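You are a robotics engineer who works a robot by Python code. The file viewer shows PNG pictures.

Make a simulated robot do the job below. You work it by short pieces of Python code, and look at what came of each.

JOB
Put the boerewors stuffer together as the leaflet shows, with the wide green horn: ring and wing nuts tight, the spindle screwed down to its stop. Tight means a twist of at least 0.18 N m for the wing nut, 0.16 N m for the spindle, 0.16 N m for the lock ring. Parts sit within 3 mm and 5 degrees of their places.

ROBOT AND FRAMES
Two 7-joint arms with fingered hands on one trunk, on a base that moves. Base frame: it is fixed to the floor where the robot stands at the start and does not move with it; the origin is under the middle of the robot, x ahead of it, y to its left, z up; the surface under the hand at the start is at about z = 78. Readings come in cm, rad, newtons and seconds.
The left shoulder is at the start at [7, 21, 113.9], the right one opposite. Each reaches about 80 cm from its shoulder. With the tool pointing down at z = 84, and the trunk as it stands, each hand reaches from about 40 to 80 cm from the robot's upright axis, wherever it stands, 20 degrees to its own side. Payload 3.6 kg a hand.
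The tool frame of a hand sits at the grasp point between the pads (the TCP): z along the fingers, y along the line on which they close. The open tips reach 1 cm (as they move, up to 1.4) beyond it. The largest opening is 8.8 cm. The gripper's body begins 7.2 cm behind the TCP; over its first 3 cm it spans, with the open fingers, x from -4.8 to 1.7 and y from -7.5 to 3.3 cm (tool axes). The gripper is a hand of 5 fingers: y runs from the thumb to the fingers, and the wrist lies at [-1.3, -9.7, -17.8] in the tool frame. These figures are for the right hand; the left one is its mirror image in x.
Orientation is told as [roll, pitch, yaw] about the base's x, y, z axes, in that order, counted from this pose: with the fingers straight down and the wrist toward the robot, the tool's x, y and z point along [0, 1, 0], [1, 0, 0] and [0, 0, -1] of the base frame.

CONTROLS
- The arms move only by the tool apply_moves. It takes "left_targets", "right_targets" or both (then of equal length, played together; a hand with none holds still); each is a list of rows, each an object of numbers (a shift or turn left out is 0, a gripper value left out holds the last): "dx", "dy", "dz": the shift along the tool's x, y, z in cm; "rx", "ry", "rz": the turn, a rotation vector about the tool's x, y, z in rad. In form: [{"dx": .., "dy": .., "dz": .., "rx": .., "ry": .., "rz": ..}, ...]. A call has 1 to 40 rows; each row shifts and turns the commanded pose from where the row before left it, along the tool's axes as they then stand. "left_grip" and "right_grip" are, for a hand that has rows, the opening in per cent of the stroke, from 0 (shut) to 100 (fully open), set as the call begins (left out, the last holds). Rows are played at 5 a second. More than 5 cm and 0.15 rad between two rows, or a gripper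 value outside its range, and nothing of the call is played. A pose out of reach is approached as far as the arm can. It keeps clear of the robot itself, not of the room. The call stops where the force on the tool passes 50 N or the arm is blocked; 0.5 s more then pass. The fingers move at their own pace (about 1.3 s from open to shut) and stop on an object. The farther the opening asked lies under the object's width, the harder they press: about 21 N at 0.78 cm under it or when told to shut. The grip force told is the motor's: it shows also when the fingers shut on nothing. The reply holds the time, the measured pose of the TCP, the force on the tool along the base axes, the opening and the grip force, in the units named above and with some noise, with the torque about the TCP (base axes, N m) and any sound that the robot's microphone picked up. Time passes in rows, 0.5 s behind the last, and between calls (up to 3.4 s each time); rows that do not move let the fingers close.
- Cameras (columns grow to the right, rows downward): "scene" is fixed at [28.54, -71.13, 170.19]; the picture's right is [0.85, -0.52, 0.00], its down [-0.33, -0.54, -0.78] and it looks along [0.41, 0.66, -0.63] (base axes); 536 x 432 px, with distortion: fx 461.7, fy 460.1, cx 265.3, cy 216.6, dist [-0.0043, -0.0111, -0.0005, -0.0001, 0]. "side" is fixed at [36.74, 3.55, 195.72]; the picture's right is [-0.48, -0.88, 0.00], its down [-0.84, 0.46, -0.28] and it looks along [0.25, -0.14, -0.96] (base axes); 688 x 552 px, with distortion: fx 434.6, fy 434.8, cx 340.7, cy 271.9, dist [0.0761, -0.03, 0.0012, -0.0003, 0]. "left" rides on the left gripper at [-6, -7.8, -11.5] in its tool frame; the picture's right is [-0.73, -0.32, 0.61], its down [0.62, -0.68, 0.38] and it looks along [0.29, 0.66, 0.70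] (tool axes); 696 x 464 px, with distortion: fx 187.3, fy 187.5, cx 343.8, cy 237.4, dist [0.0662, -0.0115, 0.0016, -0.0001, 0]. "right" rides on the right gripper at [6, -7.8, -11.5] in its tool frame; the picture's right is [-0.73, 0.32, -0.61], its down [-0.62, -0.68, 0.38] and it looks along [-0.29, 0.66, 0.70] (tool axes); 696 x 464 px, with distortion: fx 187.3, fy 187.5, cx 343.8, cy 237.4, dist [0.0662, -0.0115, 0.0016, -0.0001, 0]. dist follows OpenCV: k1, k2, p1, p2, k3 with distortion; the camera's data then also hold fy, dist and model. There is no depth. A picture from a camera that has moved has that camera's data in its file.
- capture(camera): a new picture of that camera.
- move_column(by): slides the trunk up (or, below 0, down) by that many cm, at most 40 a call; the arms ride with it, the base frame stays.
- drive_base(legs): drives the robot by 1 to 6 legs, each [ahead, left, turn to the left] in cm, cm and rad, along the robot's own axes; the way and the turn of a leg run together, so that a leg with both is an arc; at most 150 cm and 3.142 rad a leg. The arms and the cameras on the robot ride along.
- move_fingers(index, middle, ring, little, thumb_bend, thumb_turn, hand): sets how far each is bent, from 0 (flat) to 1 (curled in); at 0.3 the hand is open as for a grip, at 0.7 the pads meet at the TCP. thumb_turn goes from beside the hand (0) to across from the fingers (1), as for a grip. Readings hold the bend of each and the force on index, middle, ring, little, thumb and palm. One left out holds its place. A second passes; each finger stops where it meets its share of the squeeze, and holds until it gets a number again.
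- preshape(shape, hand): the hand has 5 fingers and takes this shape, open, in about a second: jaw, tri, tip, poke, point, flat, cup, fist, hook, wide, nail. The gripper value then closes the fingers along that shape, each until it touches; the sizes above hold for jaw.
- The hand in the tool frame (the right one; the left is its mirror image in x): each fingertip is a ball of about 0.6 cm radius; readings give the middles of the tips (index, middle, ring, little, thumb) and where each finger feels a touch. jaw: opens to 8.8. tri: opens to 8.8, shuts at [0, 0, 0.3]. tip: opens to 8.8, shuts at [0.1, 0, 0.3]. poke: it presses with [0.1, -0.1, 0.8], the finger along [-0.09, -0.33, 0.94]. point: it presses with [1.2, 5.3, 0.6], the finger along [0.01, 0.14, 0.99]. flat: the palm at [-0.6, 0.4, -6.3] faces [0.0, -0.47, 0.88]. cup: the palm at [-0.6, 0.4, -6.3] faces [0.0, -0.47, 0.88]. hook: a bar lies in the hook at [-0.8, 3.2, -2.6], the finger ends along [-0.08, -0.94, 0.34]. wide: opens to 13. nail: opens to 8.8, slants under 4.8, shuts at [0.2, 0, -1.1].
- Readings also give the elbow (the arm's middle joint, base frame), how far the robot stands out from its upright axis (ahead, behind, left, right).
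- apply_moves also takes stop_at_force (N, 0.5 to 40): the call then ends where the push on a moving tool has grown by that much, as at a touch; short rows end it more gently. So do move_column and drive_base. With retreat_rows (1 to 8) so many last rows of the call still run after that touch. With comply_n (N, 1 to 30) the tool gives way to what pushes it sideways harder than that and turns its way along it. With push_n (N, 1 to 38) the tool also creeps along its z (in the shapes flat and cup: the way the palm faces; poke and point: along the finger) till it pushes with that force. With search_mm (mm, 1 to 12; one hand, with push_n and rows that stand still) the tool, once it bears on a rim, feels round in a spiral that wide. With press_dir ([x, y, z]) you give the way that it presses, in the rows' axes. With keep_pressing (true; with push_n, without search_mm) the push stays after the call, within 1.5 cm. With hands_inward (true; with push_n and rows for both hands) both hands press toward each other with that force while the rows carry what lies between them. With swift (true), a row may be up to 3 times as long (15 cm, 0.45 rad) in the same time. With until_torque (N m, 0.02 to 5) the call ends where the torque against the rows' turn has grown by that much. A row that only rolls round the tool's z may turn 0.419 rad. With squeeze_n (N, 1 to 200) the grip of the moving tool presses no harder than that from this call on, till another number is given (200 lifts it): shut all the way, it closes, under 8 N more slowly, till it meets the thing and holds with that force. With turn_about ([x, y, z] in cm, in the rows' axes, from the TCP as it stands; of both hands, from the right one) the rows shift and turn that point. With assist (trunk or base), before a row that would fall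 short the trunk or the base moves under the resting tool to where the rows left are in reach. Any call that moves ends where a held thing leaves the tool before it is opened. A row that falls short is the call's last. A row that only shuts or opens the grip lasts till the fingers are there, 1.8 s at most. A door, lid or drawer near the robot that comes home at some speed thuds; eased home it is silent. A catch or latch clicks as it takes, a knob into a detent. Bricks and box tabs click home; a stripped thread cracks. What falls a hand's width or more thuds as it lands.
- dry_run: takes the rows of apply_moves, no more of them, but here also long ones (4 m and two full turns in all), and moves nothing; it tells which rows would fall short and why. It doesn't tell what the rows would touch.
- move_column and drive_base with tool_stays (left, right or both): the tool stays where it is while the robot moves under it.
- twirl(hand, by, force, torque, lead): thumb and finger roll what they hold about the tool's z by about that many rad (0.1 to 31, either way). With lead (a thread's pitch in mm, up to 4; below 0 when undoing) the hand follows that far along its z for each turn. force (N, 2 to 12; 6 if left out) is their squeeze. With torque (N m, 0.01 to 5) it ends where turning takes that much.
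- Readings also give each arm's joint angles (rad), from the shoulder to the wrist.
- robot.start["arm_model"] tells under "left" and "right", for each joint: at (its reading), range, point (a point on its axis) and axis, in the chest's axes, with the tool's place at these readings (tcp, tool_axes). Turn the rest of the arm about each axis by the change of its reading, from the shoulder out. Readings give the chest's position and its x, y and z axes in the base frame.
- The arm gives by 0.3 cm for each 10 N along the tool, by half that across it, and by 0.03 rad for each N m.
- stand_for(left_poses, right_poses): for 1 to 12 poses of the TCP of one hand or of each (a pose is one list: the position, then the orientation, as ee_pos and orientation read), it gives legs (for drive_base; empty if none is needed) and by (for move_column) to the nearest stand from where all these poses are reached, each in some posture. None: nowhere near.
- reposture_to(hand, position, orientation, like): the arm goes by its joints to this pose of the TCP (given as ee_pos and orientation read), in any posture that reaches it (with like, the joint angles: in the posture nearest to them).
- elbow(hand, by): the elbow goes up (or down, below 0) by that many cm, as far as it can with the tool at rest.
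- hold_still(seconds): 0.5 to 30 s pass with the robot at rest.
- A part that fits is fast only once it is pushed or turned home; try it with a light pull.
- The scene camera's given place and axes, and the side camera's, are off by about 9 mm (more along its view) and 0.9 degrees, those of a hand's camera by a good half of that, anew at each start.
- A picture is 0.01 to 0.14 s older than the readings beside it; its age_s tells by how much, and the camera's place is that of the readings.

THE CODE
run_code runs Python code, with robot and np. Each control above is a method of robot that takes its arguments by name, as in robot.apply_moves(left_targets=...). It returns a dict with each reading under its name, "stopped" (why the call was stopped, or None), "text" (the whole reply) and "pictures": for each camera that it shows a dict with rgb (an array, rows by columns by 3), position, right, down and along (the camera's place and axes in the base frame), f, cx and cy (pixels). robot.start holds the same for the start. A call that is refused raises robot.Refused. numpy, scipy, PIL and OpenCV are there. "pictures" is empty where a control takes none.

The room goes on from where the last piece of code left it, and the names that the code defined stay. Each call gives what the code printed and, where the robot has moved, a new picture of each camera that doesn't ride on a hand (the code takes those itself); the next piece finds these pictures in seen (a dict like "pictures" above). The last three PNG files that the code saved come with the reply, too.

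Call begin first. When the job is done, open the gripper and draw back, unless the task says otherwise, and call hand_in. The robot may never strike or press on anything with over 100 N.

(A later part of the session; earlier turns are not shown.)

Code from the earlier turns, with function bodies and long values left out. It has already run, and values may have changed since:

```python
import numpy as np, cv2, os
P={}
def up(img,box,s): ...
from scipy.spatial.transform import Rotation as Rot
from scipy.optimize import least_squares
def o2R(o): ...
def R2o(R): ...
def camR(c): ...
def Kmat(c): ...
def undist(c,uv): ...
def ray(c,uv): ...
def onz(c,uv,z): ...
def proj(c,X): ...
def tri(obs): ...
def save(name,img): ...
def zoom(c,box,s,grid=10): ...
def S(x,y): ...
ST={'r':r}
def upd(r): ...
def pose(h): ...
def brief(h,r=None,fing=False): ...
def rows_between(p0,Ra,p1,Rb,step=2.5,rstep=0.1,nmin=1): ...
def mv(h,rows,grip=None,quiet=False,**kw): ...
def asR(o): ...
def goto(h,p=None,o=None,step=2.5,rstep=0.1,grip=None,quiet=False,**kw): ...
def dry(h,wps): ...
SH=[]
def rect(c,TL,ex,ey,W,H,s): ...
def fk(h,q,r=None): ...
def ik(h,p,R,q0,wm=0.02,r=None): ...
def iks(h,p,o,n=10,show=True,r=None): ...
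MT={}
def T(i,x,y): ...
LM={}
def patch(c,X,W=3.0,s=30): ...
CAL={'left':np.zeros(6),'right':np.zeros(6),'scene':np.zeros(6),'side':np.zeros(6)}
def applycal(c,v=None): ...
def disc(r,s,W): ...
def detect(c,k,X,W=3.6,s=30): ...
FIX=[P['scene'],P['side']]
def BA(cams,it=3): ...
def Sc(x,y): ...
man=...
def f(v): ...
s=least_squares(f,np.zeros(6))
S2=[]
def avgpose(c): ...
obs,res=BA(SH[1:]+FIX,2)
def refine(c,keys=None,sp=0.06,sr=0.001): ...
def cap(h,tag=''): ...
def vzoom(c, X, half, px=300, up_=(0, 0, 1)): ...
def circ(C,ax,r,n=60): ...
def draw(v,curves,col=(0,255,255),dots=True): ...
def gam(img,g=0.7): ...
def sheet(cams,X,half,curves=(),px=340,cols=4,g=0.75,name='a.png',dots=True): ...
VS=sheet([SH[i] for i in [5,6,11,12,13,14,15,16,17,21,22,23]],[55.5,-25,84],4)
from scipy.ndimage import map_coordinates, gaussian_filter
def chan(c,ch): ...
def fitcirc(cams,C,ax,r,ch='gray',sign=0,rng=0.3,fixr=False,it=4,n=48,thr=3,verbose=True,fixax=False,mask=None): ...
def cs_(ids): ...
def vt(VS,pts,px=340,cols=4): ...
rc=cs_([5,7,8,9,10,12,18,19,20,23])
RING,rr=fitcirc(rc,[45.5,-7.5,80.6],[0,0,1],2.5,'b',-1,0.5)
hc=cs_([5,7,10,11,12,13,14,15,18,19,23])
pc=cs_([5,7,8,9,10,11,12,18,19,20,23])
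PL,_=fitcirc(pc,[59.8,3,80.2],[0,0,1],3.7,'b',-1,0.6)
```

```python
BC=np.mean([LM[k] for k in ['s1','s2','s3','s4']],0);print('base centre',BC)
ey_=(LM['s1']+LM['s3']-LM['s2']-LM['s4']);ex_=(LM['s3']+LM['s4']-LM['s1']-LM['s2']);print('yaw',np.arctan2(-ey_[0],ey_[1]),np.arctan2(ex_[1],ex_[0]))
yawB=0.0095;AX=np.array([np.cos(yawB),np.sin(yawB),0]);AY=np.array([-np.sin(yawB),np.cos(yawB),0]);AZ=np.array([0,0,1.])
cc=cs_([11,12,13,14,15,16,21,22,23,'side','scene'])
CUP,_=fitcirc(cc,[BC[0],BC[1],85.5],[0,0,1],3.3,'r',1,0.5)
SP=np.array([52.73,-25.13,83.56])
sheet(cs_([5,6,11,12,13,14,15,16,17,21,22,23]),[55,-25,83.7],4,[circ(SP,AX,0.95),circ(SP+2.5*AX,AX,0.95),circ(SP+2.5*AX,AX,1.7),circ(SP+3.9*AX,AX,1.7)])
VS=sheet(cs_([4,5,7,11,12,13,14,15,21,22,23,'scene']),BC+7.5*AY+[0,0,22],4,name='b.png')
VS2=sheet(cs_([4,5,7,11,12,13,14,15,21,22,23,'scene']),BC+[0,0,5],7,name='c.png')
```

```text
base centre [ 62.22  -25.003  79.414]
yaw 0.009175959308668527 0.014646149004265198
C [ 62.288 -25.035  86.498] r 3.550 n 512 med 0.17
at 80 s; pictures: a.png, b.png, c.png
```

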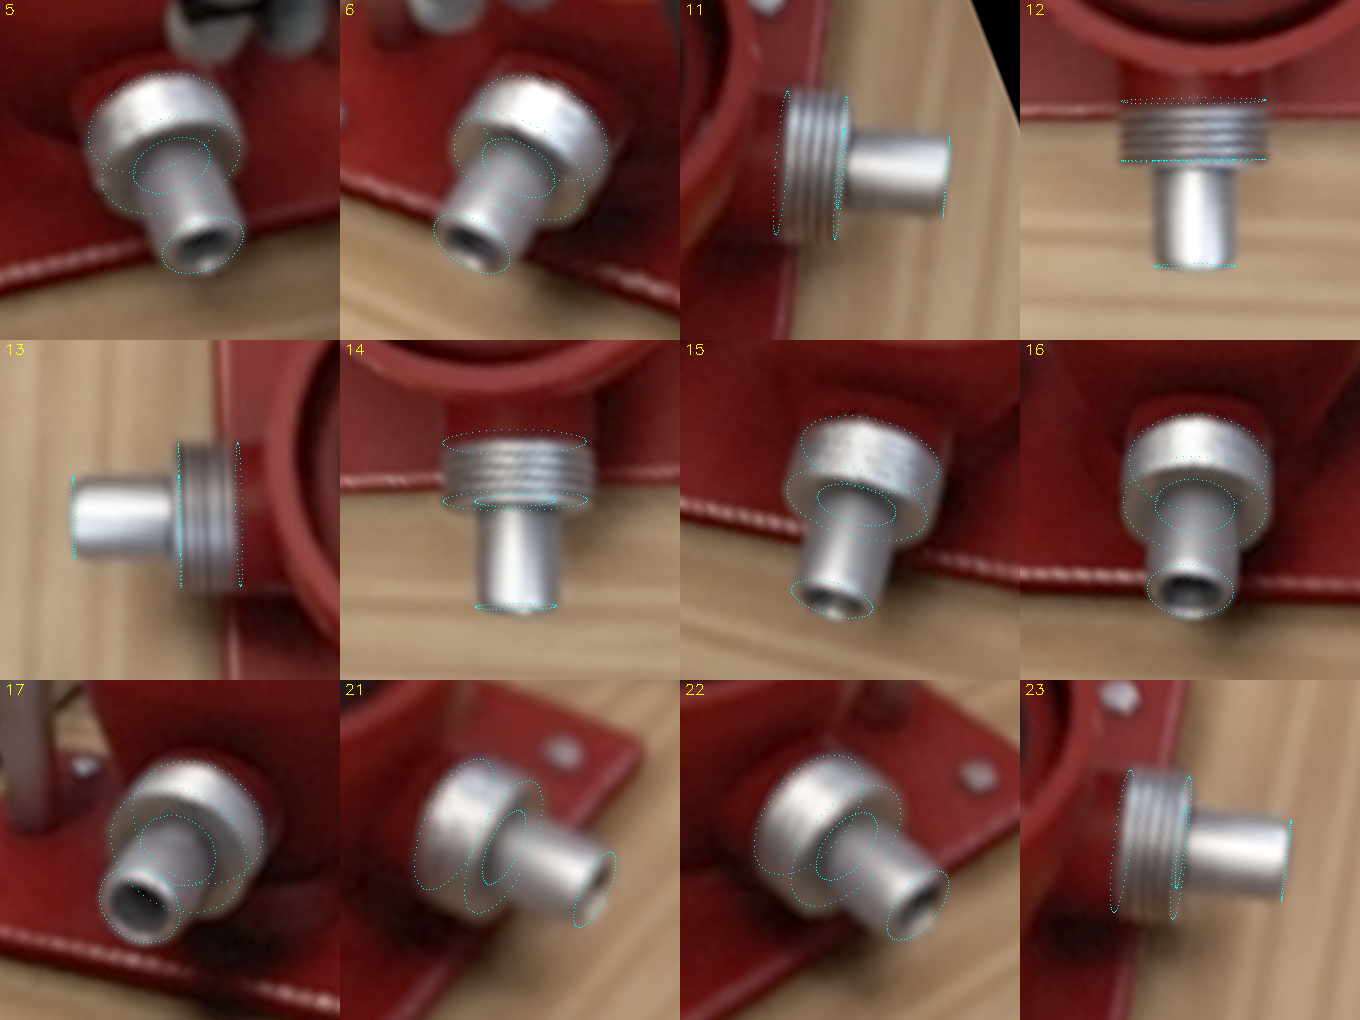

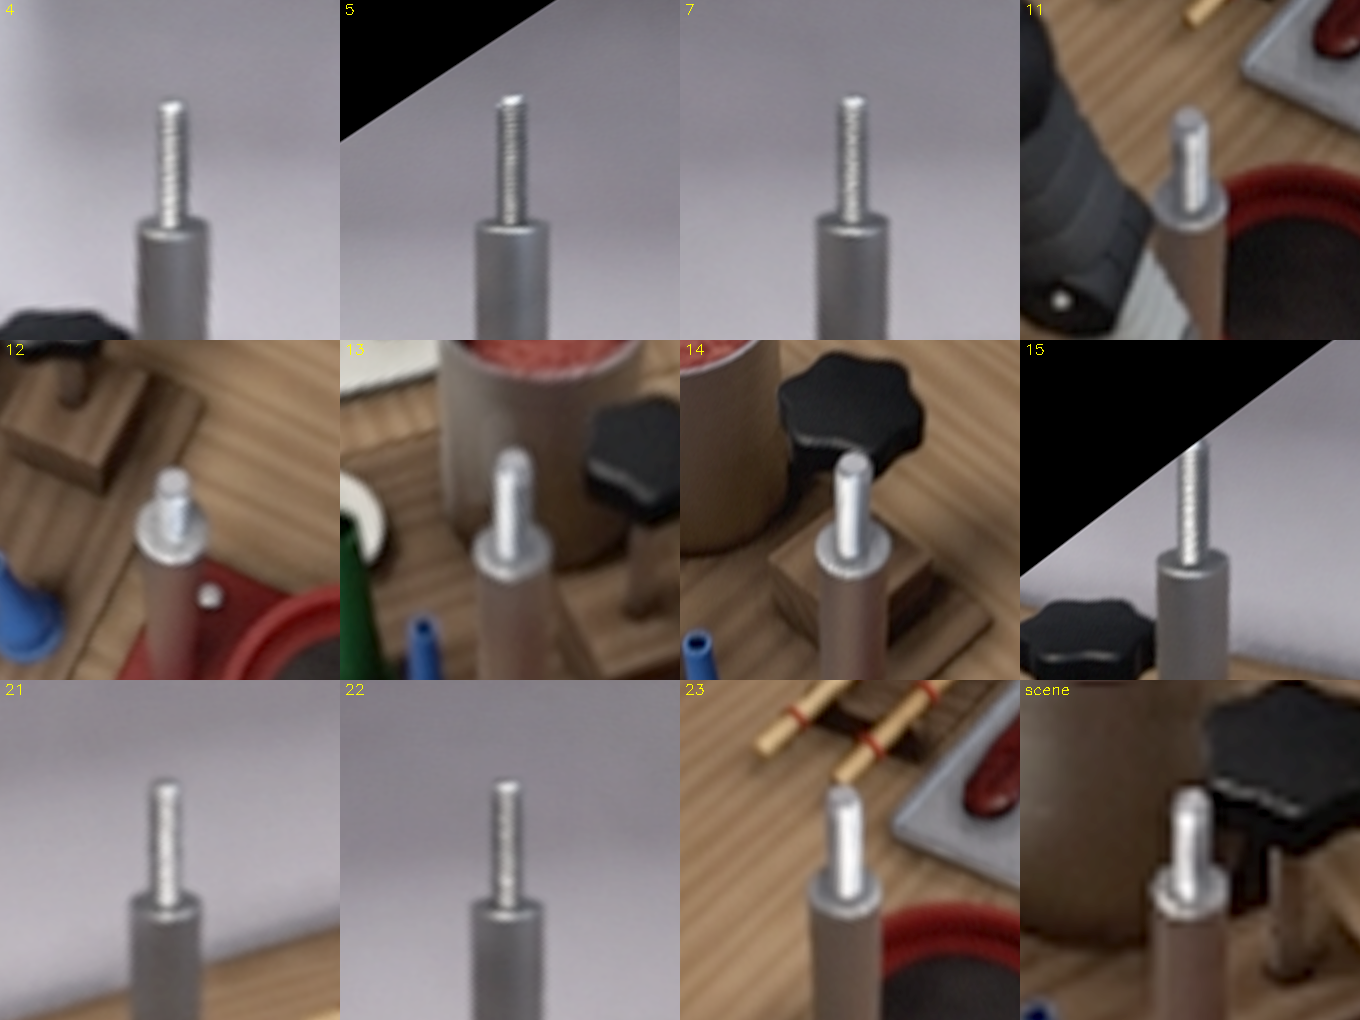

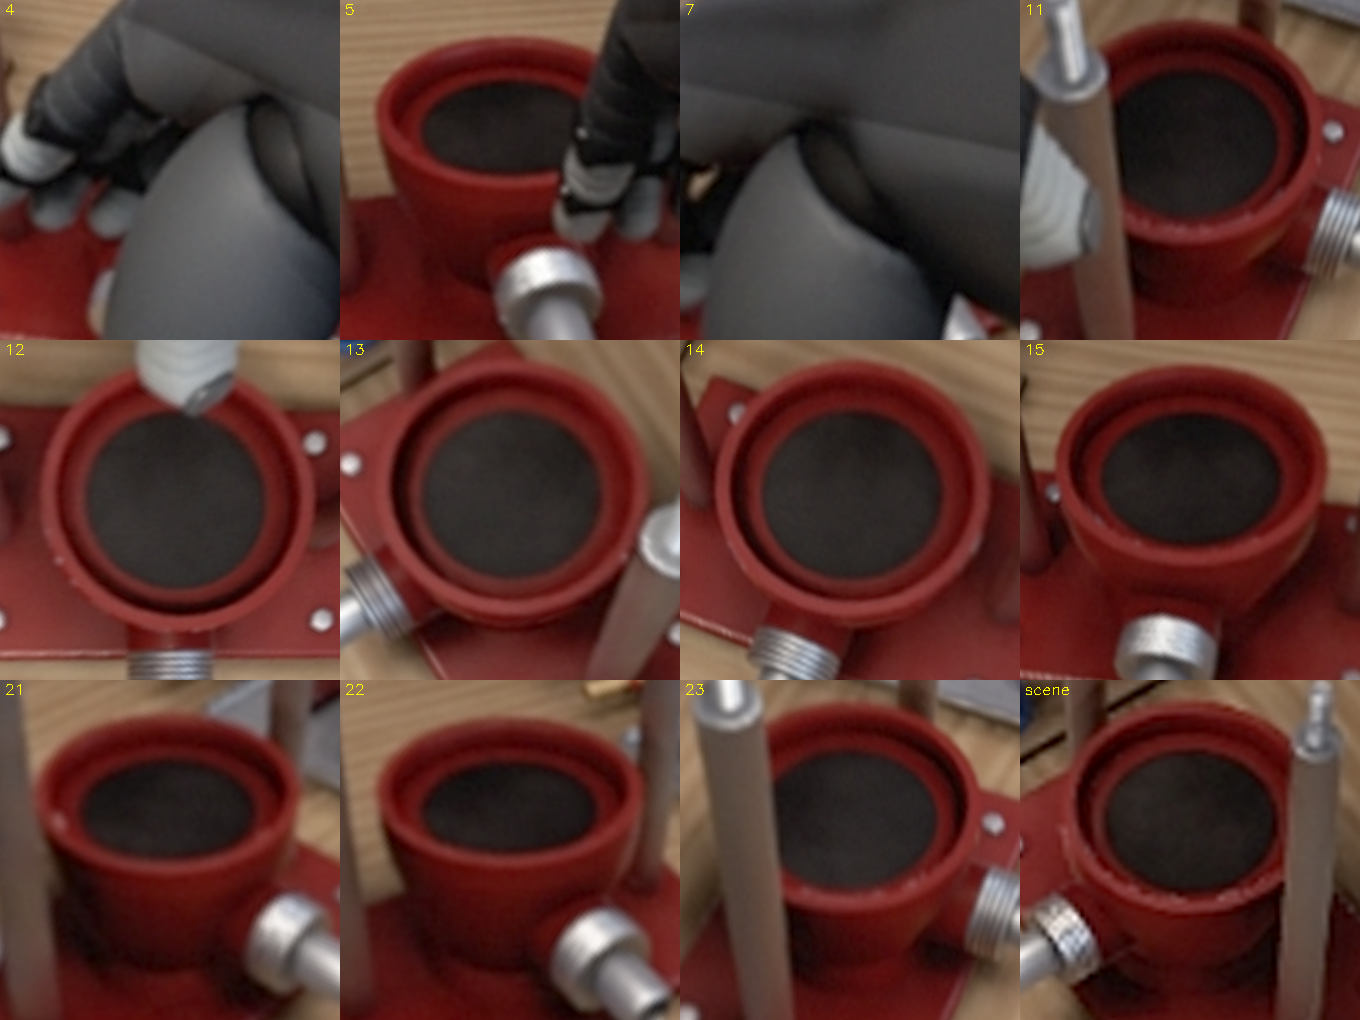

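```python
goto('left',[46,2,100],[-0.3,0,-0.7])
goto('right',[44,-24,100],[0,0,0.3])
ims=[]
for sh in ['jaw','tri','tip']:
    upd(robot.preshape(shape=sh,hand='right'))
    for g in [70,25]:
        mv('right',[{}],grip=g,quiet=True); r=ST['r']
        print(sh,g,r['right_grip_width'],r['right_fingertips'],r['right_bend'])
        c=cap('left','hand'); c2=cap('right','hand')
        p,R=pose('right')
        ims.append(np.vstack([gam(vzoom(c,p-4*R[:,2],11,330)['rgb'],0.55),gam(vzoom(c2,p,7,330)['rgb'],0.55)]))
    mv('right',[{}],grip=100,quiet=True)
save('a.png',np.vstack([np.hstack(ims[:3]),np.hstack(ims[3:])]))
```

```text
t81.8 left p[46.0, 1.93, 99.85] o[-0.298, -0.002, -0.697] F[0.0, 1.4, -1.1] T[0.01, 0.0, 0.0] w8.76 g0.2 ff[0.0, 0.1, 0.0, 0.0, 0.1, 0.0] stop=None | left joints allow a turn about the tool's z of: [1.571, -2.269]
t83.7 right p[44.04, -24.0, 100.09] o[0.0, -0.003, 0.3] F[0.4, -0.1, 0.5] T[-0.01, 0.0, 0.02] w8.77 g0.1 ff[0.0, 0.0, 0.1, 0.0, 0.0, 0.1] stop=None | right joints allow a turn about the tool's z of: [1.571, -1.92]
jaw 70 6.31 [[0.49, 3.69, 0.43], [-0.82, 3.66, 0.34], [-2.24, 3.83, -0.02], [-3.54, 3.92, -1.25], [0.03, -3.73, 0.26]] [0.42, 0.42, 0.42, 0.41, 0.41, 0.99]
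jaw 25 2.08 [[0.5, 1.55, 0.24], [-0.85, 1.71, 0.33], [-2.29, 1.69, 0.01], [-3.57, 1.84, -0.99], [-0.01, -1.82, 0.32]] [0.6, 0.6, 0.6, 0.6, 0.61, 1.0]
tri 70 6.1 [[0.66, 3.67, 0.38], [-0.65, 3.75, 0.26], [-2.03, -0.59, -4.62], [-3.05, -0.74, -5.22], [-0.06, -3.74, 0.23]] [0.42, 0.41, 0.95, 0.96, 0.43, 0.99]
tri 25 2.2 [[0.69, 1.52, 0.3], [-0.7, 1.63, 0.28], [-2.12, -0.49, -4.68], [-3.05, -0.74, -5.22], [0.07, -1.51, 0.24]] [0.62, 0.62, 0.95, 0.96, 0.6, 1.0]
tip 70 5.79 [[0.06, 3.52, 0.24], [-0.83, -0.28, -3.93], [-2.1, -0.6, -4.64], [-2.99, -0.7, -5.3], [-0.04, -3.56, 0.27]] [0.43, 0.93, 0.95, 0.96, 0.44, 0.99]
tip 25 2.1 [[-0.06, 1.63, 0.3], [-0.72, -0.28, -3.88], [-2.1, -0.6, -4.64], [-3.11, -0.65, -5.2], [-0.04, -1.85, 0.35]] [0.6, 0.93, 0.95, 0.96, 0.61, 1.0]
at 112 s; pictures: scene, side, a.png
```

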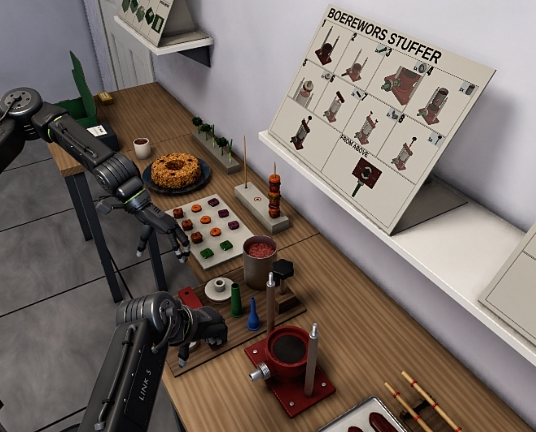

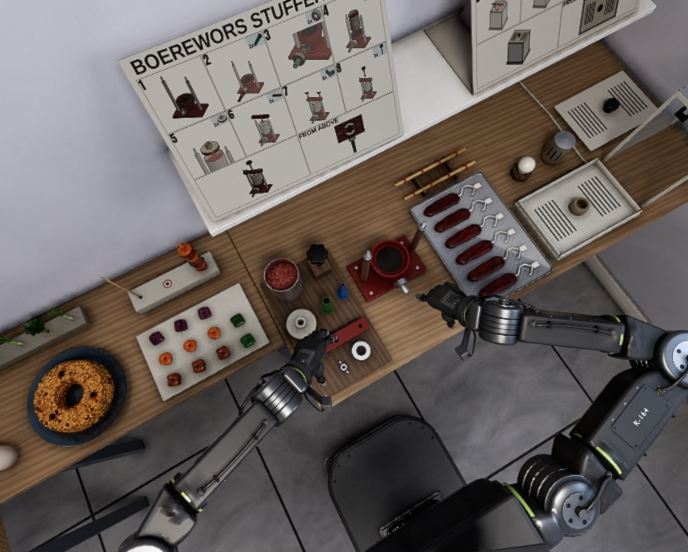

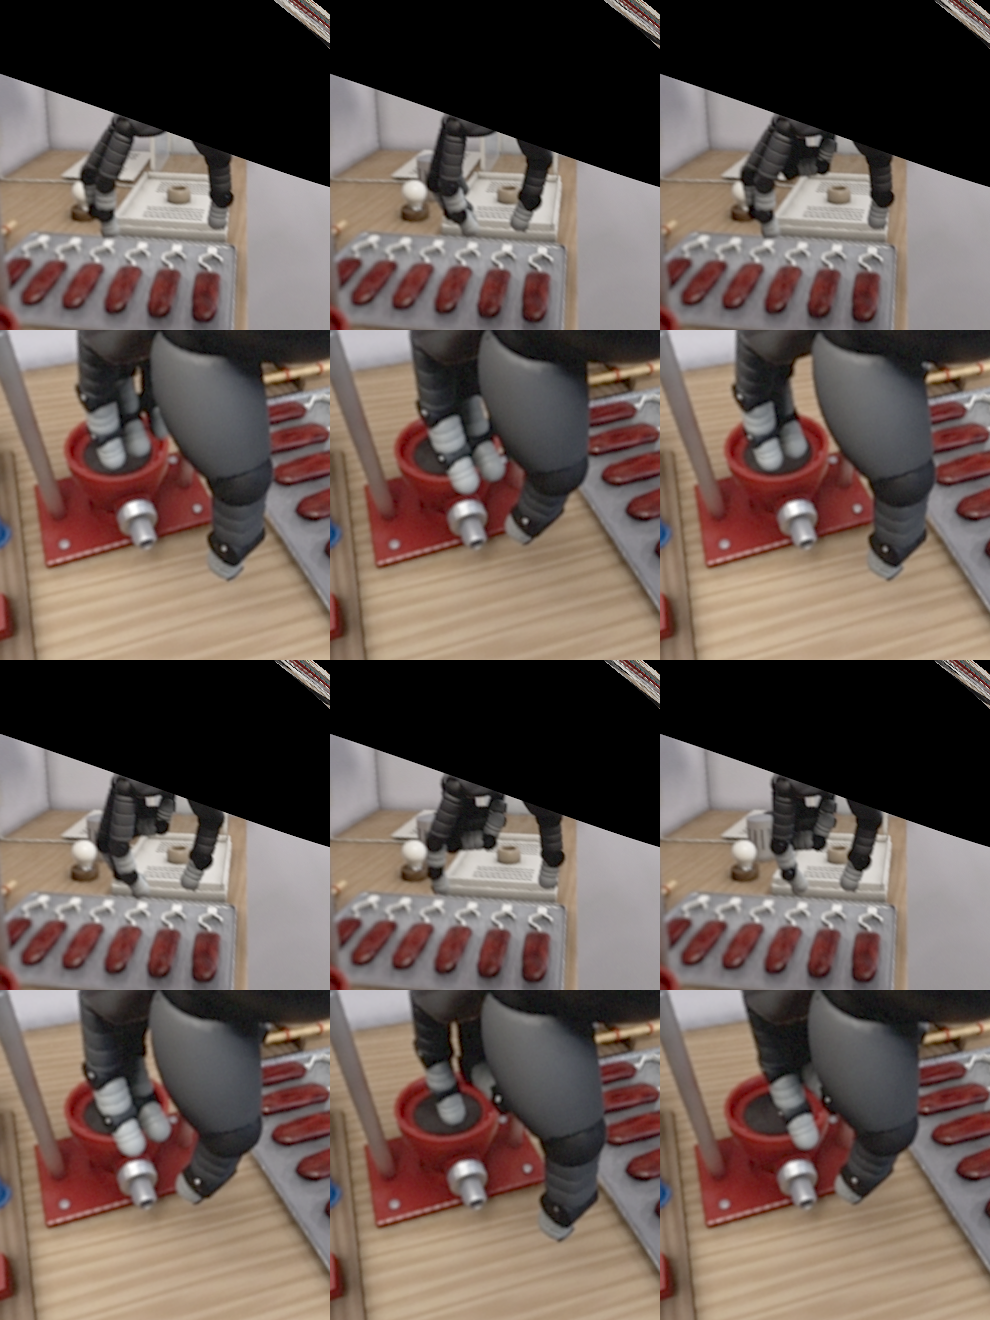

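```python
def frame(h,a,y,beta):
    # tool frame whose pinch axis is y and in which the part's axis a leans by beta to the little finger's side
    a=np.array(a,float);a/=np.linalg.norm(a);y=np.array(y,float);y=y-a*(y@a);y/=np.linalg.norm(y)
    s=1 if h=='left' else -1
    at=np.array([s*np.sin(beta),0,np.cos(beta)]);yt=np.array([0,1.,0])
    A=np.array([a,y,np.cross(a,y)]).T;B=np.array([at,yt,np.cross(at,yt)]).T
    return A@B.T
def rot(ax,t): return Rot.from_rotvec(np.array(ax,float)/np.linalg.norm(ax)*t).as_matrix()
yawB=0.012;AX=np.array([np.cos(yawB),np.sin(yawB),0]);AY=np.array([-np.sin(yawB),np.cos(yawB),0])
beta=np.radians(45)
Rp=frame('left',[0,0,-1],[np.cos(-.3),np.sin(-.3),0],beta)
qL=np.array(ST['r']['left_joint angles'])
def chk(h,p,R,q0=None):
    q,e,m=ik(h,np.array(p,float),R,np.array(ST['r'][h+'_joint angles']) if q0 is None else q0);pts=fk(h,q)[2]
    print(np.round(p,1),R2o(R).round(2),'q',q.round(2),'err %.2f marg %.2f j%d'%(e,m.min(),m.argmin()+1),'elbow',pts[3].round(0),'wrist',pts[5].round(0));return q
q=chk('left',[60,-5,85.5],Rp)
for ph in [0,0.3,0.6]:
    Ri=rot(AX,ph)@frame('left',AX,-AY,beta); chk('left',[48.4,-25.2,83.55],Ri,q); chk('left',[43,-25.2,88],Ri,q)
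print(tri([(SH[5],(973-696,120)),(SH[14],(95,1106-928)),(SH[15],(869-696,1018-928)),(SH[16],(214,1405-1392))]))
```

```text
[60.  -5.  85.5] [-0.79  0.   -0.3 ] q [ 1.01  0.38 -1.2   1.26  1.41 -0.62  0.57] err 0.00 marg 0.78 j2 elbow [ 33.  30. 100.] wrist [55. 11. 97.]
[ 48.4 -25.2  83.6] [ 0.79  0.   -1.56] q [ 0.99 -0.16 -1.52  1.36  0.24 -0.89 -0.07] err 0.00 marg 0.24 j2 elbow [32. 13. 98.] wrist [ 37. -16.  97.]
[ 43.  -25.2  88. ] [ 0.79  0.   -1.56] q [ 1.17 -0.15 -1.65  1.6   0.3  -1.09  0.17] err 0.00 marg 0.25 j2 elbow [ 34.  13. 103.] wrist [ 31. -16. 101.]
[ 48.4 -25.2  83.6] [ 0.79  0.3  -1.56] q [ 1.16 -0.31 -1.64  1.19  0.5  -1.06 -0.19] err 0.00 marg 0.09 j2 elbow [ 33.   9. 103.] wrist [ 37. -20.  99.]
[ 43.  -25.2  88. ] [ 0.79  0.3  -1.56] q [ 1.42 -0.33 -1.8   1.44  0.67 -1.16  0.1 ] err 0.00 marg 0.07 j2 elbow [ 35.   8. 110.] wrist [ 31. -20. 104.]
[ 48.4 -25.2  83.6] [ 0.79  0.6  -1.56] q [ 1.12 -0.4  -1.57  1.08  0.51 -1.25 -0.45] err 1.79 marg 0.00 j2 elbow [ 31.   6. 103.] wrist [ 36. -22. 100.]
[ 43.  -25.2  88. ] [ 0.79  0.6  -1.56] q [ 1.25 -0.4  -1.63  1.3   0.64 -1.41 -0.29] err 1.44 marg 0.00 j2 elbow [ 33.   6. 106.] wrist [ 31. -23. 105.]
(array([ 61.8 , -10.36,  88.66]), [0.2, 0.15, 0.06, 0.13])
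at 112 s; pictures: none, as the robot has not moved
```

```python
goto('right',[48,-42,96],[0.1,0,0.6])
upd(robot.preshape(shape='tri',hand='left'))
HORN=np.array([60.045,-4.92,78.78])
G=HORN+[0,0,6.7];pT=G-Rp@np.array([0,0,0.3])
Ri=frame('left',AX,-AY,beta)
dry('left',[(pT+[0,0,10],Rp),(pT,Rp),(pT+[0,0,13],Rp),([46,-15,98],Ri),([43,-25.2,88],Ri),([43,-25.2,83.7],Ri),([48.4,-25.2,83.7],Ri)])
goto('left',pT+[0,0,10],Rp,grip=55)
goto('left',pT+[0,0,5],Rp)
c=cap('left','prehorn');print(refine(c),c.get('dv'));brief('left',fing=True)
save('a.png',draw(dict(c,rgb=gam(c['rgb'])),[circ(HORN+[0,0,10],AZ,1.0),circ(HORN,AZ,1.55)]))
```

```text
t116.5 right p[47.98, -42.1, 95.99] o[0.101, -0.003, 0.598] F[-0.1, 0.1, -0.3] T[0.01, 0.01, 0.02] w7.93 g0.0 ff[0.1, 0.1, 0.0, 0.0, 0.0, 0.0] stop=None | right joints allow a turn about the tool's z of: [1.396, -0.698]
14 rows: every row is in reach
left fingertips at the last pose, as now bent (base frame): [[48.0, -30.1, 83.3], [49.1, -30.2, 84.2], [46.8, -24.6, 88.5], [47.0, -24.5, 89.5], [48.3, -20.2, 83.8]]
t119.5 left p[60.02, -4.62, 95.64] o[-0.786, 0.0, -0.3] F[1.0, -0.1, 0.3] T[0.01, 0.03, 0.0] w4.83 g0.1 ff[0.1, 0.0, 0.0, 0.0, 0.1, 0.0] stop=None | left joints allow a turn about the tool's z of: [1.222, -1.745]
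t120.6 left p[60.24, -4.66, 90.68] o[-0.788, 0.001, -0.301] F[0.5, -0.4, 0.2] T[0.0, 0.0, 0.01] w4.84 g0.0 ff[0.0, 0.0, 0.1, 0.2, 0.1, 0.0] stop=None | left joints allow a turn about the tool's z of: [0.0, -1.745]
3 [ 0.101 -0.008 -0.009 -0.    -0.    -0.001]
t121.1 left p[60.2, -4.64, 90.7] o[-0.788, 0.003, -0.301] F[0.33, -0.07, -0.13] T[-0.01, 0.01, 0.01] w4.84 g0.0 ff[0.1, 0.0, 0.1, 0.1, 0.0, 0.0] stop=None
   tips[[-0.7, 3.01, 0.28], [0.69, 3.03, 0.29], [2.07, -0.57, -4.63], [3.11, -0.66, -5.14], [0.04, -3.09, 0.33]] bend[0.48, 0.48, 0.95, 0.96, 0.48, 1.0] q[1.461, 0.452, -1.791, 1.367, 1.84, -0.333, 0.661] elbow[35.64, 31.74, 110.45]
at 121 s; pictures: scene, side, a.png
```

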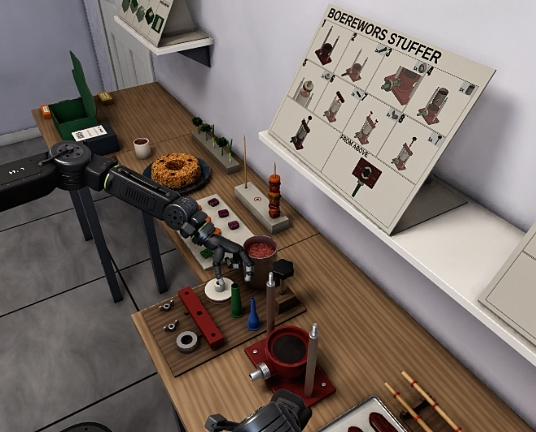

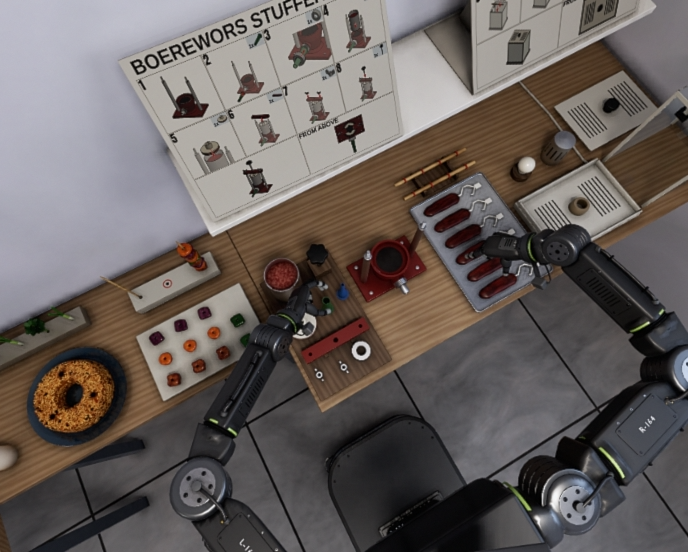

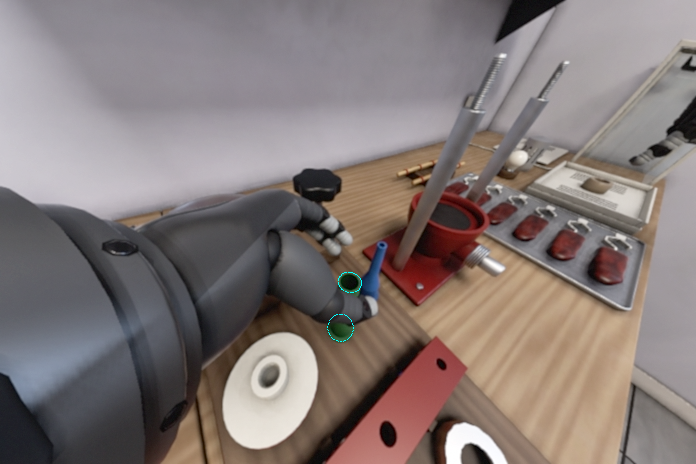

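```python
goto('left',pT,Rp,step=1.0,stop_at_force=4)
goto('left',pT,Rp)
c=cap('left','horn0');print(refine(c),c.get('dv'),c['ap'],pT)
if max(ST['r']['left_finger forces'])<0.6 and np.linalg.norm(pose('left')[0]-pT)<0.25:
    mv('left',[{}],grip=32,squeeze_n=6)
    mv('left',[{},{},{}],grip=0,squeeze_n=6);brief('left',fing=True)
    mv('left',[{},{},{}],grip=0,squeeze_n=14);brief('left',fing=True)
c2=cap('left','horn1');refine(c2)
sheet([c,c2],G,6,[circ(HORN+[0,0,10],AZ,1.0),circ(HORN,AZ,1.55)],px=500,cols=2);
```

```text
t125.7 left p[59.94, -4.81, 85.74] o[-0.788, 0.003, -0.301] F[0.3, -0.1, -0.2] T[0.05, 0.01, -0.01] w4.84 g0.2 ff[0.0, 0.0, 0.0, 0.0, 0.0, 0.0] stop=None | left joints allow a turn about the tool's z of: [0.0, 0.0]
t126.4 left p[60.12, -4.7, 85.7] o[-0.788, 0.003, -0.301] F[-0.5, -0.6, -0.1] T[0.02, 0.03, 0.03] w4.84 g0.0 ff[0.1, 0.0, 0.0, 0.0, 0.0, 0.1] stop=None | left joints allow a turn about the tool's z of: [0.0, 0.0]
3 [ 0.127 -0.024 -0.004  0.    -0.001 -0.001] [60.189 -4.686 85.766] [60.108 -4.717 85.692]
t128.6 left p[60.14, -4.68, 85.75] o[-0.788, 0.003, -0.301] F[0.22, -0.02, 0.11] T[0.0, -0.01, 0.02] w2.76 g0.0 ff[0.1, 0.0, 0.0, 0.0, 0.0, 0.0] stop=None | left joints allow a turn about the tool's z of: [0.0, 0.0]
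t130.4 left p[60.12, -4.77, 85.85] o[-0.788, 0.003, -0.301] F[-0.11, 0.07, 0.21] T[-0.02, -0.03, 0.03] w1.52 g6.3 ff[2.6, 2.8, 0.0, 0.1, 5.4, 0.1] stop=None | left joints allow a turn about the tool's z of: [0.0, 0.0]
t130.4 left p[60.12, -4.77, 85.85] o[-0.788, 0.003, -0.301] F[-0.11, 0.07, 0.21] T[-0.02, -0.03, 0.03] w1.52 g6.3 ff[2.6, 2.8, 0.0, 0.1, 5.4, 0.1] stop=None | left joints allow a turn about the tool's z of: [0.0, 0.0]
   tips[[-0.74, 1.27, 0.35], [0.72, 1.38, 0.34], [2.11, -0.64, -5.17], [3.02, -0.62, -5.72], [0.0, -1.42, 0.38]] bend[0.63, 0.63, 0.99, 1.0, 0.62, 1.0] q[1.323, 0.419, -1.731, 1.274, 1.848, -0.318, 0.534] elbow[35.08, 30.94, 106.78]
t131.7 left p[60.11, -4.76, 85.83] o[-0.789, -0.008, -0.301] F[0.26, 0.19, 0.5] T[-0.02, -0.04, 0.02] w1.52 g13.9 ff[6.0, 7.1, 0.1, 0.0, 12.9, 0.0] stop=None | left joints allow a turn about the tool's z of: [0.0, 0.0]
t131.7 left p[60.11, -4.76, 85.83] o[-0.789, -0.008, -0.301] F[0.26, 0.19, 0.5] T[-0.02, -0.04, 0.02] w1.52 g13.9 ff[6.0, 7.1, 0.1, 0.0, 12.9, 0.0] stop=None | left joints allow a turn about the tool's z of: [0.0, 0.0]
   tips[[-0.82, 1.21, 0.33], [0.7, 1.35, 0.27], [2.13, -0.38, -5.49], [3.08, -0.48, -5.85], [-0.12, -1.37, 0.28]] bend[0.64, 0.64, 1.0, 1.0, 0.63, 1.0] q[1.319, 0.421, -1.73, 1.278, 1.847, -0.311, 0.531] elbow[35.08, 30.94, 106.78]
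at 132 s; pictures: scene, side, a.png
```

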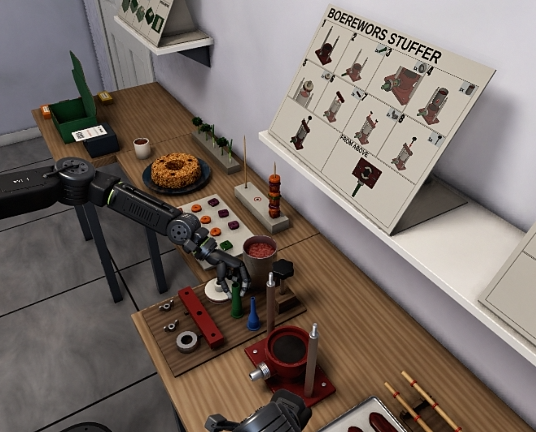

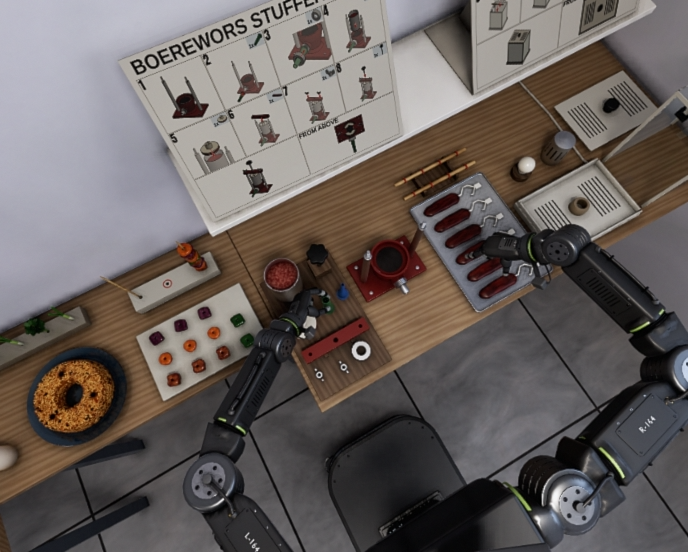

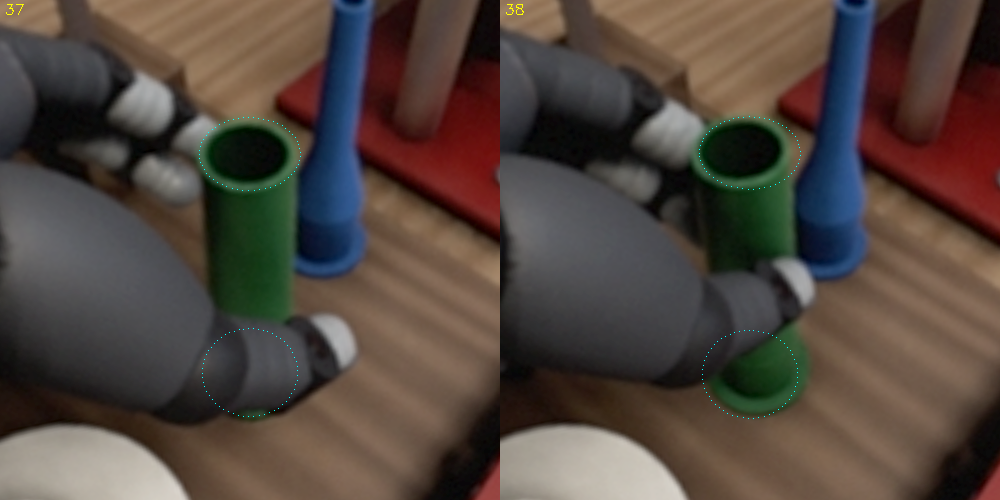

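```python
goto('left',pose('left')[0]+[0,0,3],step=1.0)
goto('left',pT+[-2,0,13],Rp)
goto('left',[46,-15,98],Ri,rstep=0.08)
goto('left',[43,-25.2,89],Ri)
goto('left',[43.5,-25.3,83.8],Ri,step=1.5)
cl=cap('left','h');cr=cap('right','h');print(refine(cl,['s1','s2','s3','s4']),refine(cr,['s1','s2','s3','s4']));brief('left',fing=True)
save('a.png',np.vstack([gam(cl['rgb']),gam(cr['rgb'])]))
```

```text
t135.6 left p[60.17, -4.65, 88.75] o[-0.79, -0.005, -0.3] F[0.2, -0.5, 0.0] T[0.01, 0.01, 0.03] w1.57 g14.6 ff[5.6, 7.3, 0.0, 0.1, 12.8, 0.0] stop=None | left joints allow a turn about the tool's z of: [0.0, -1.745]
t137.1 left p[58.03, -4.91, 98.77] o[-0.784, 0.002, -0.298] F[-0.5, 0.7, 0.6] T[-0.01, 0.0, 0.03] w1.57 g14.0 ff[5.6, 7.1, 0.0, 0.0, 12.6, 0.0] stop=None | left joints allow a turn about the tool's z of: [1.396, -1.745]
t142.5 left p[46.06, -15.05, 97.73] o[0.788, 0.003, -1.557] F[0.0, -0.3, 0.2] T[-0.03, -0.01, -0.01] w1.49 g14.1 ff[6.0, 7.4, 0.1, 0.1, 12.6, 0.0] stop=None | left joints allow a turn about the tool's z of: [0.349, -0.698]
t144.3 left p[43.04, -25.21, 89.09] o[0.789, 0.005, -1.56] F[-0.4, 0.0, -0.2] T[0.04, -0.03, 0.0] w1.49 g14.4 ff[6.1, 7.2, 0.1, 0.1, 12.6, 0.1] stop=None | left joints allow a turn about the tool's z of: [1.047, -0.698]
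t145.6 left p[43.54, -25.32, 83.84] o[0.784, -0.002, -1.563] F[-0.5, 0.2, 0.8] T[0.01, 0.02, -0.02] w1.48 g14.1 ff[6.0, 7.0, 0.0, 0.0, 12.3, 0.0] stop=None | left joints allow a turn about the tool's z of: [1.047, -0.873]
1 2
t146.8 left p[43.54, -25.32, 83.84] o[0.784, -0.004, -1.563] F[-0.24, -0.14, 0.13] T[0.03, 0.02, -0.02] w1.48 g13.8 ff[6.5, 6.5, 0.0, 0.0, 12.4, 0.1] stop=None
   tips[[-0.65, 1.18, 0.29], [0.66, 1.29, 0.3], [2.13, -0.38, -5.49], [3.07, -0.36, -5.9], [-0.08, -1.36, 0.2]] bend[0.64, 0.64, 1.0, 1.0, 0.62, 1.0] q[1.211, -0.168, -1.789, 1.538, 0.262, -0.983, 0.319] elbow[34.53, 12.97, 102.88]
at 147 s; pictures: scene, side, a.png
```

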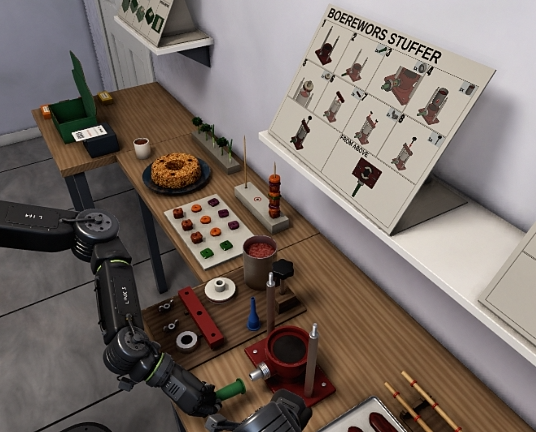

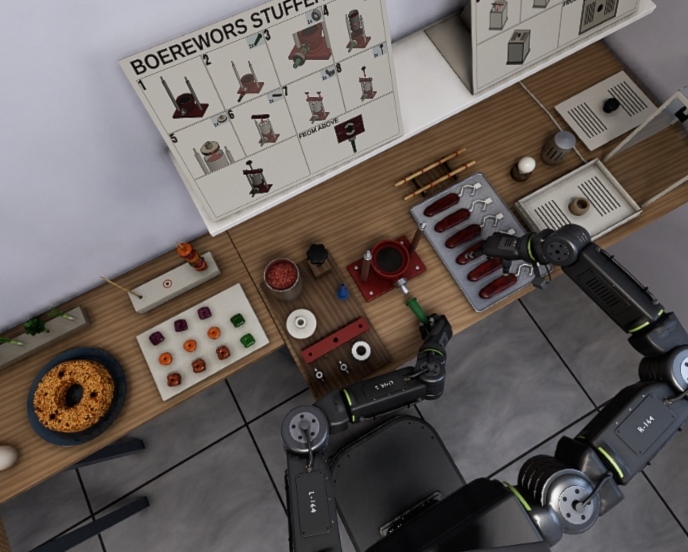

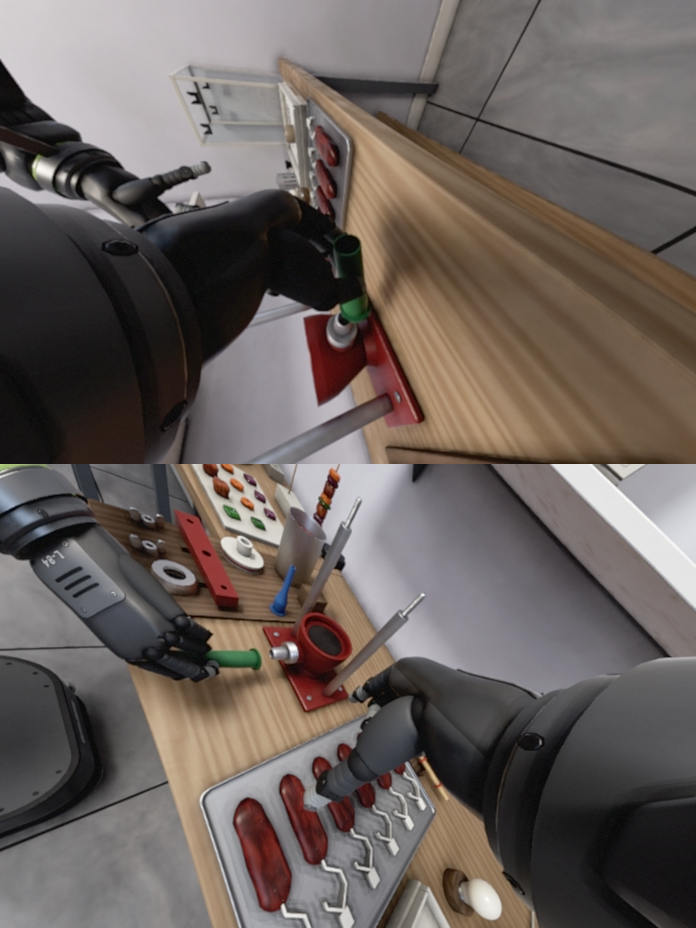

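```python
def capf(n):
    c=dict(robot.capture(camera=n)['pictures'][n]);c['name']=n;c['id']=n;return applycal(c)
def contour(c,B,a,prof,caps=True,ds=0.4):
    # outline points (3D) with outward normals for a body of revolution; B base, a axis, prof [(s,r)]
    out=[];O=c['position']
    for (s0,r0),(s1,r1) in zip(prof[:-1],prof[1:]):
        if s1-s0<0.5: continue
        for s in np.arange(s0+0.25,s1-0.15,ds):
            r=r0+(r1-r0)*(s-s0)/(s1-s0);C=B+a*s;v=O-C;w=v-a*(v@a);D=np.linalg.norm(w)
            if D<r*1.3: continue
            w/=D;u=np.cross(a,w);k=(r1-r0)/(s1-s0);ca=np.clip((r+k*(v@a))/D,-1,1);sa=np.sqrt(1-ca*ca)
            for sg in(1,-1): d=w*ca+sg*u*sa;out.append((s,r,d,a))
    return out
def fitrev(cams,B,a,prof,rims,ch='green',sign=-1,rng=0.4,it=5,thr=1.5,fixa=False,verbose=True,wts=None):
    B=np.array(B,float);a=np.array(a,float);a/=np.linalg.norm(a)
    for k in range(it):
        G=[]
        for c in cams:
            im=chan(c,ch);items=contour(c,B,a,prof)
            for s,r,side in rims:   # side: +1/-1 = which way along the axis is free; 0 = whole circle
                for d in (circ([0,0,0],a,1,41)[:-1]):
                    v=c['position']-(B+a*s+r*d)
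                    if side and (v@d)*(v@a*side)>0: continue
                    items.append((s,r,d,np.cross(a,d)))
            rows=[]
            for s,r,d,tg in items:
                p=B+a*s+r*d;u0,u1=proj(c,[p,p+0.02*tg]);t2=u1-u0
                if np.linalg.norm(t2)<1e-4: continue
                nn=np.array([t2[1],-t2[0]])/np.linalg.norm(t2)
                cen=proj(c,B+a*(s+ (0 if tg is a else 0)))[0]
                if nn@(u0-cen)<0: nn=-nn
                if abs(nn@(u0-cen))<0.5: nn=nn*np.sign(nn@(u0-proj(c,B+a*np.mean([prof[0][0],prof[-1][0]]))[0]))
                ppc=np.linalg.norm(proj(c,p+0.01*np.cross(p-c['position'],tg)/np.linalg.norm(np.cross(p-c['position'],tg)))[0]-u0)/0.01
                L=max(2.0,ppc*rng*(1 if k<2 else 0.5));ts=np.linspace(-L,L,21);uv=u0+ts[:,None]*nn
                if uv.min()<2 or uv[:,0].max()>im.shape[1]-3 or uv[:,1].max()>im.shape[0]-3: continue
                pr=map_coordinates(im,[uv[:,1],uv[:,0]],order=1);g=np.gradient(gaussian_filter(pr,1.2,mode='nearest'),ts)
                g=np.abs(g) if sign==0 else g*sign;j=g.argmax()
                if j<2 or j>18 or g[j]<thr: continue
                w=np.clip(g-0.6*g[j],0,None);w[np.abs(np.arange(21)-j)>4]=0;t=(w*ts).sum()/w.sum()
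                rows.append(np.r_[s,r*d,u0+t*nn,nn,d])
            if rows: G.append((c,np.array(rows)))
        e1=np.cross(a,[0.3,0.5,0.81]);e1/=np.linalg.norm(e1);e2=np.cross(a,e1)
        def f(x):
            aa=a+x[3]*e1+x[4]*e2
            return np.r_[np.concatenate([((proj(c,B+x[:3]+M[:,:1]*aa+M[:,1:4])-M[:,4:6])*M[:,6:8]).sum(1)+x[5+i] for i,(c,M) in enumerate(G)]),x[:3]*0.3,x[3:5]*(1e4 if fixa else 1),x[5:]*1.0]
        s=least_squares(f,np.zeros(5+len(G)),loss='cauchy',f_scale=0.4)
        B=B+s.x[:3];a=a+s.x[3]*e1+s.x[4]*e2;a/=np.linalg.norm(a)
    if verbose: print('B',B,'a',a,'n',[len(M) for c,M in G],'med %.2f'%np.median(np.abs(s.fun)),'bias',s.x[5:])
    return B,a
def revcurves(B,a,rims): return [circ(B+a*s,a,r) for s,r in rims]
HP=[(0,1.55),(0.25,1.55),(0.26,1.25),(2.4,1.25),(10,0.97)];HR=[(0,1.55,-1),(0.25,1.55,1),(10,0.97,1)]
print('check on the standing horn');fitrev(cs_([5,7,14,15,18,19]),HORN,AZ,HP,HR)
csn,csd=capf('scene'),capf('side')
p,R=pose('left');B0=p+R@[0,0,0.3]+AX*6.7
cams=[cl,cr,csn,csd]
B,a=fitrev(cams,B0,-AX,HP,HR,rng=0.7,it=6)
sheet(cams,B,6,revcurves(B,a,[(0,1.55),(2.4,1.25),(10,0.97)])+[circ(SP,AX,0.95),circ(SP+2.45*AX,AX,1.7)],px=600,cols=2);
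```

```text
check on the standing horn
B [59.948 -4.979 78.87 ] a [0.016 0.007 1.   ] n [96, 100, 86, 91, 99, 100] med 0.41 bias [-0.095  0.047 -0.133 -0.136  0.012  0.106]
B [ 50.446 -25.104  82.447] a [-0.98  -0.052  0.191] n [64, 63, 61, 67] med 0.25 bias [ 0.178 -0.293 -0.084 -0.317]
at 149 s; pictures: a.png
```

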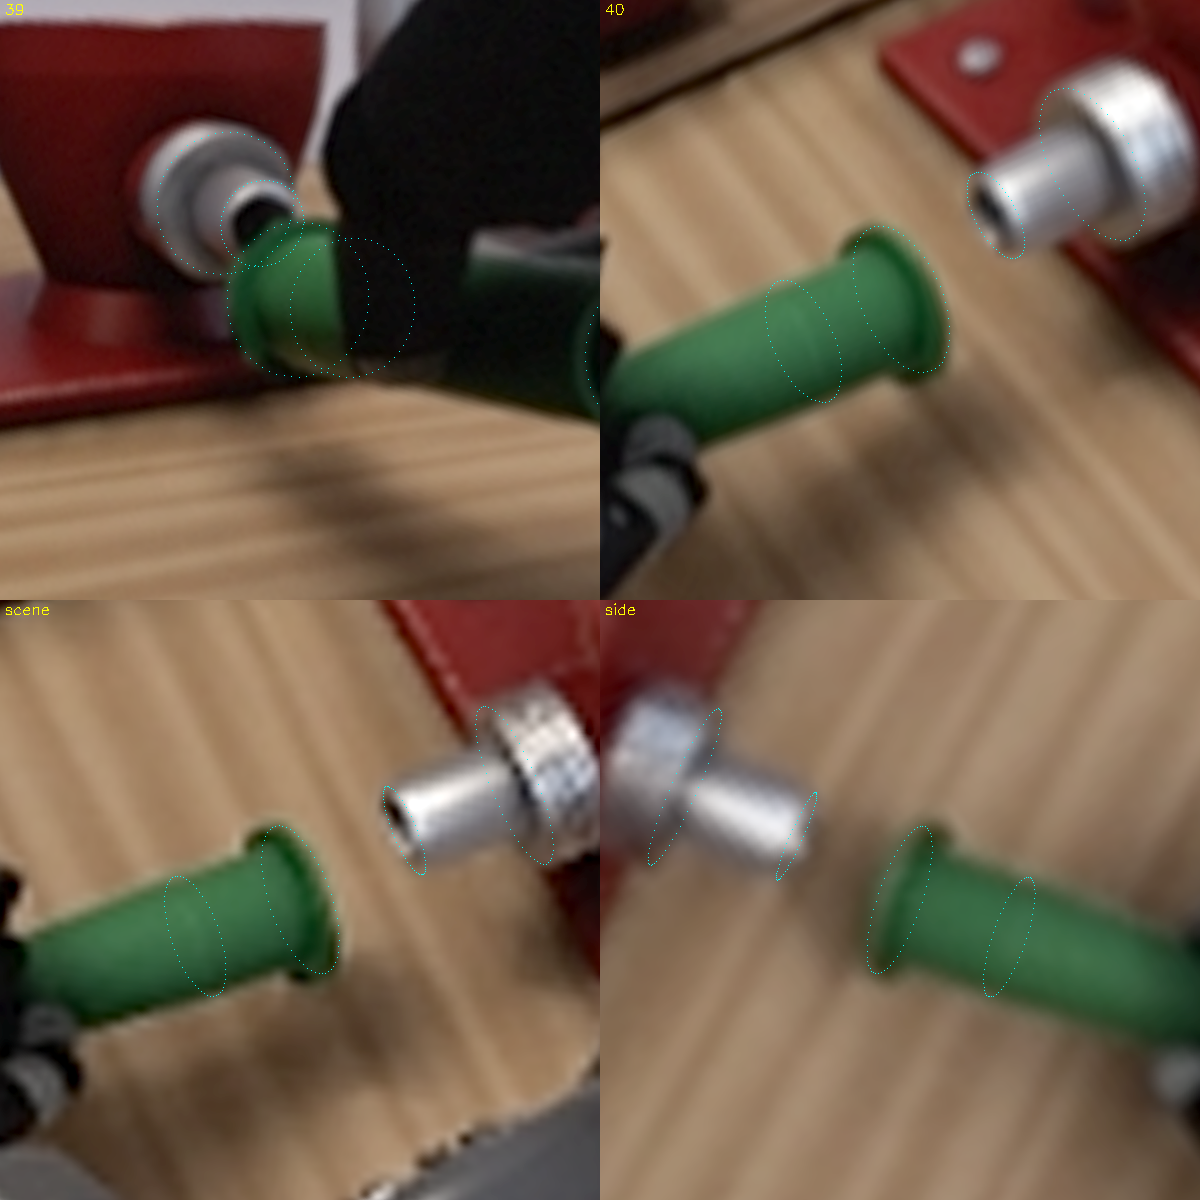

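```python
def align(a,b):
    a=a/np.linalg.norm(a);b=b/np.linalg.norm(b);v=np.cross(a,b);s=np.linalg.norm(v)
    return np.eye(3) if s<1e-9 else Rot.from_rotvec(v/s*np.arctan2(s,a@b)).as_matrix()
def place(h,B,a,Bt,at,**kw):
    p,R=pose(h);D=align(a,at)
    return goto(h,Bt+D@(p-B),D@R,**kw)
def meas_horn(B,a,show=True):
    cl=cap('left','h');cr=cap('right','h');refine(cr,['s1','s2','s3','s4','h1','h2','h3','nA','nB'])
    cams=[cl,cr,capf('scene'),capf('side')]
    B,a=fitrev(cams,B,a,HP,HR,rng=0.5,it=6)
    p,R=pose('left');print('in hand',R.T@(B-p),R.T@a)
    if show: sheet(cams,B,5,revcurves(B,a,[(0,1.55),(2.4,1.25),(10,0.97)])+[circ(SP,AX,0.95),circ(SP+2.45*AX,AX,1.7)],px=600,cols=2)
    return B,a,cams
p,R=pose('left');print('in hand',R.T@(B-p),R.T@a)
place('left',B,a,SP-1.5*AX,-AX,step=1,rstep=0.04)
B,a,cams=meas_horn(SP-1.5*AX,-AX)
upd(robot.hold_still(seconds=4))
B,a,cams=meas_horn(B,a)
```

```text
in hand [ 3.908 -0.168  5.864] [-0.559  0.045 -0.828]
t152.6 left p[44.11, -25.11, 83.6] o[0.975, -0.001, -1.599] F[0.1, 0.6, 0.5] T[-0.01, -0.01, 0.02] w1.52 g14.0 ff[6.1, 7.4, 0.0, 0.0, 13.2, 0.0] stop=None | left joints allow a turn about the tool's z of: [1.222, -0.873]
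B [ 51.151 -25.21   83.257] a [-0.999  0.001  0.053] n [74, 64, 62, 71] med 0.27 bias [ 0.619 -0.394 -0.184 -0.286]
in hand [ 3.65  -0.074  6.008] [-0.516  0.025 -0.856]
B [ 51.166 -25.034  83.379] a [-0.999 -0.023  0.039] n [75, 64, 63, 68] med 0.32 bias [ 0.641 -0.265 -0.15  -0.267]
in hand [ 3.757 -0.25   5.948] [-0.527  0.049 -0.849]
at 162 s; pictures: scene, side, a.png
```

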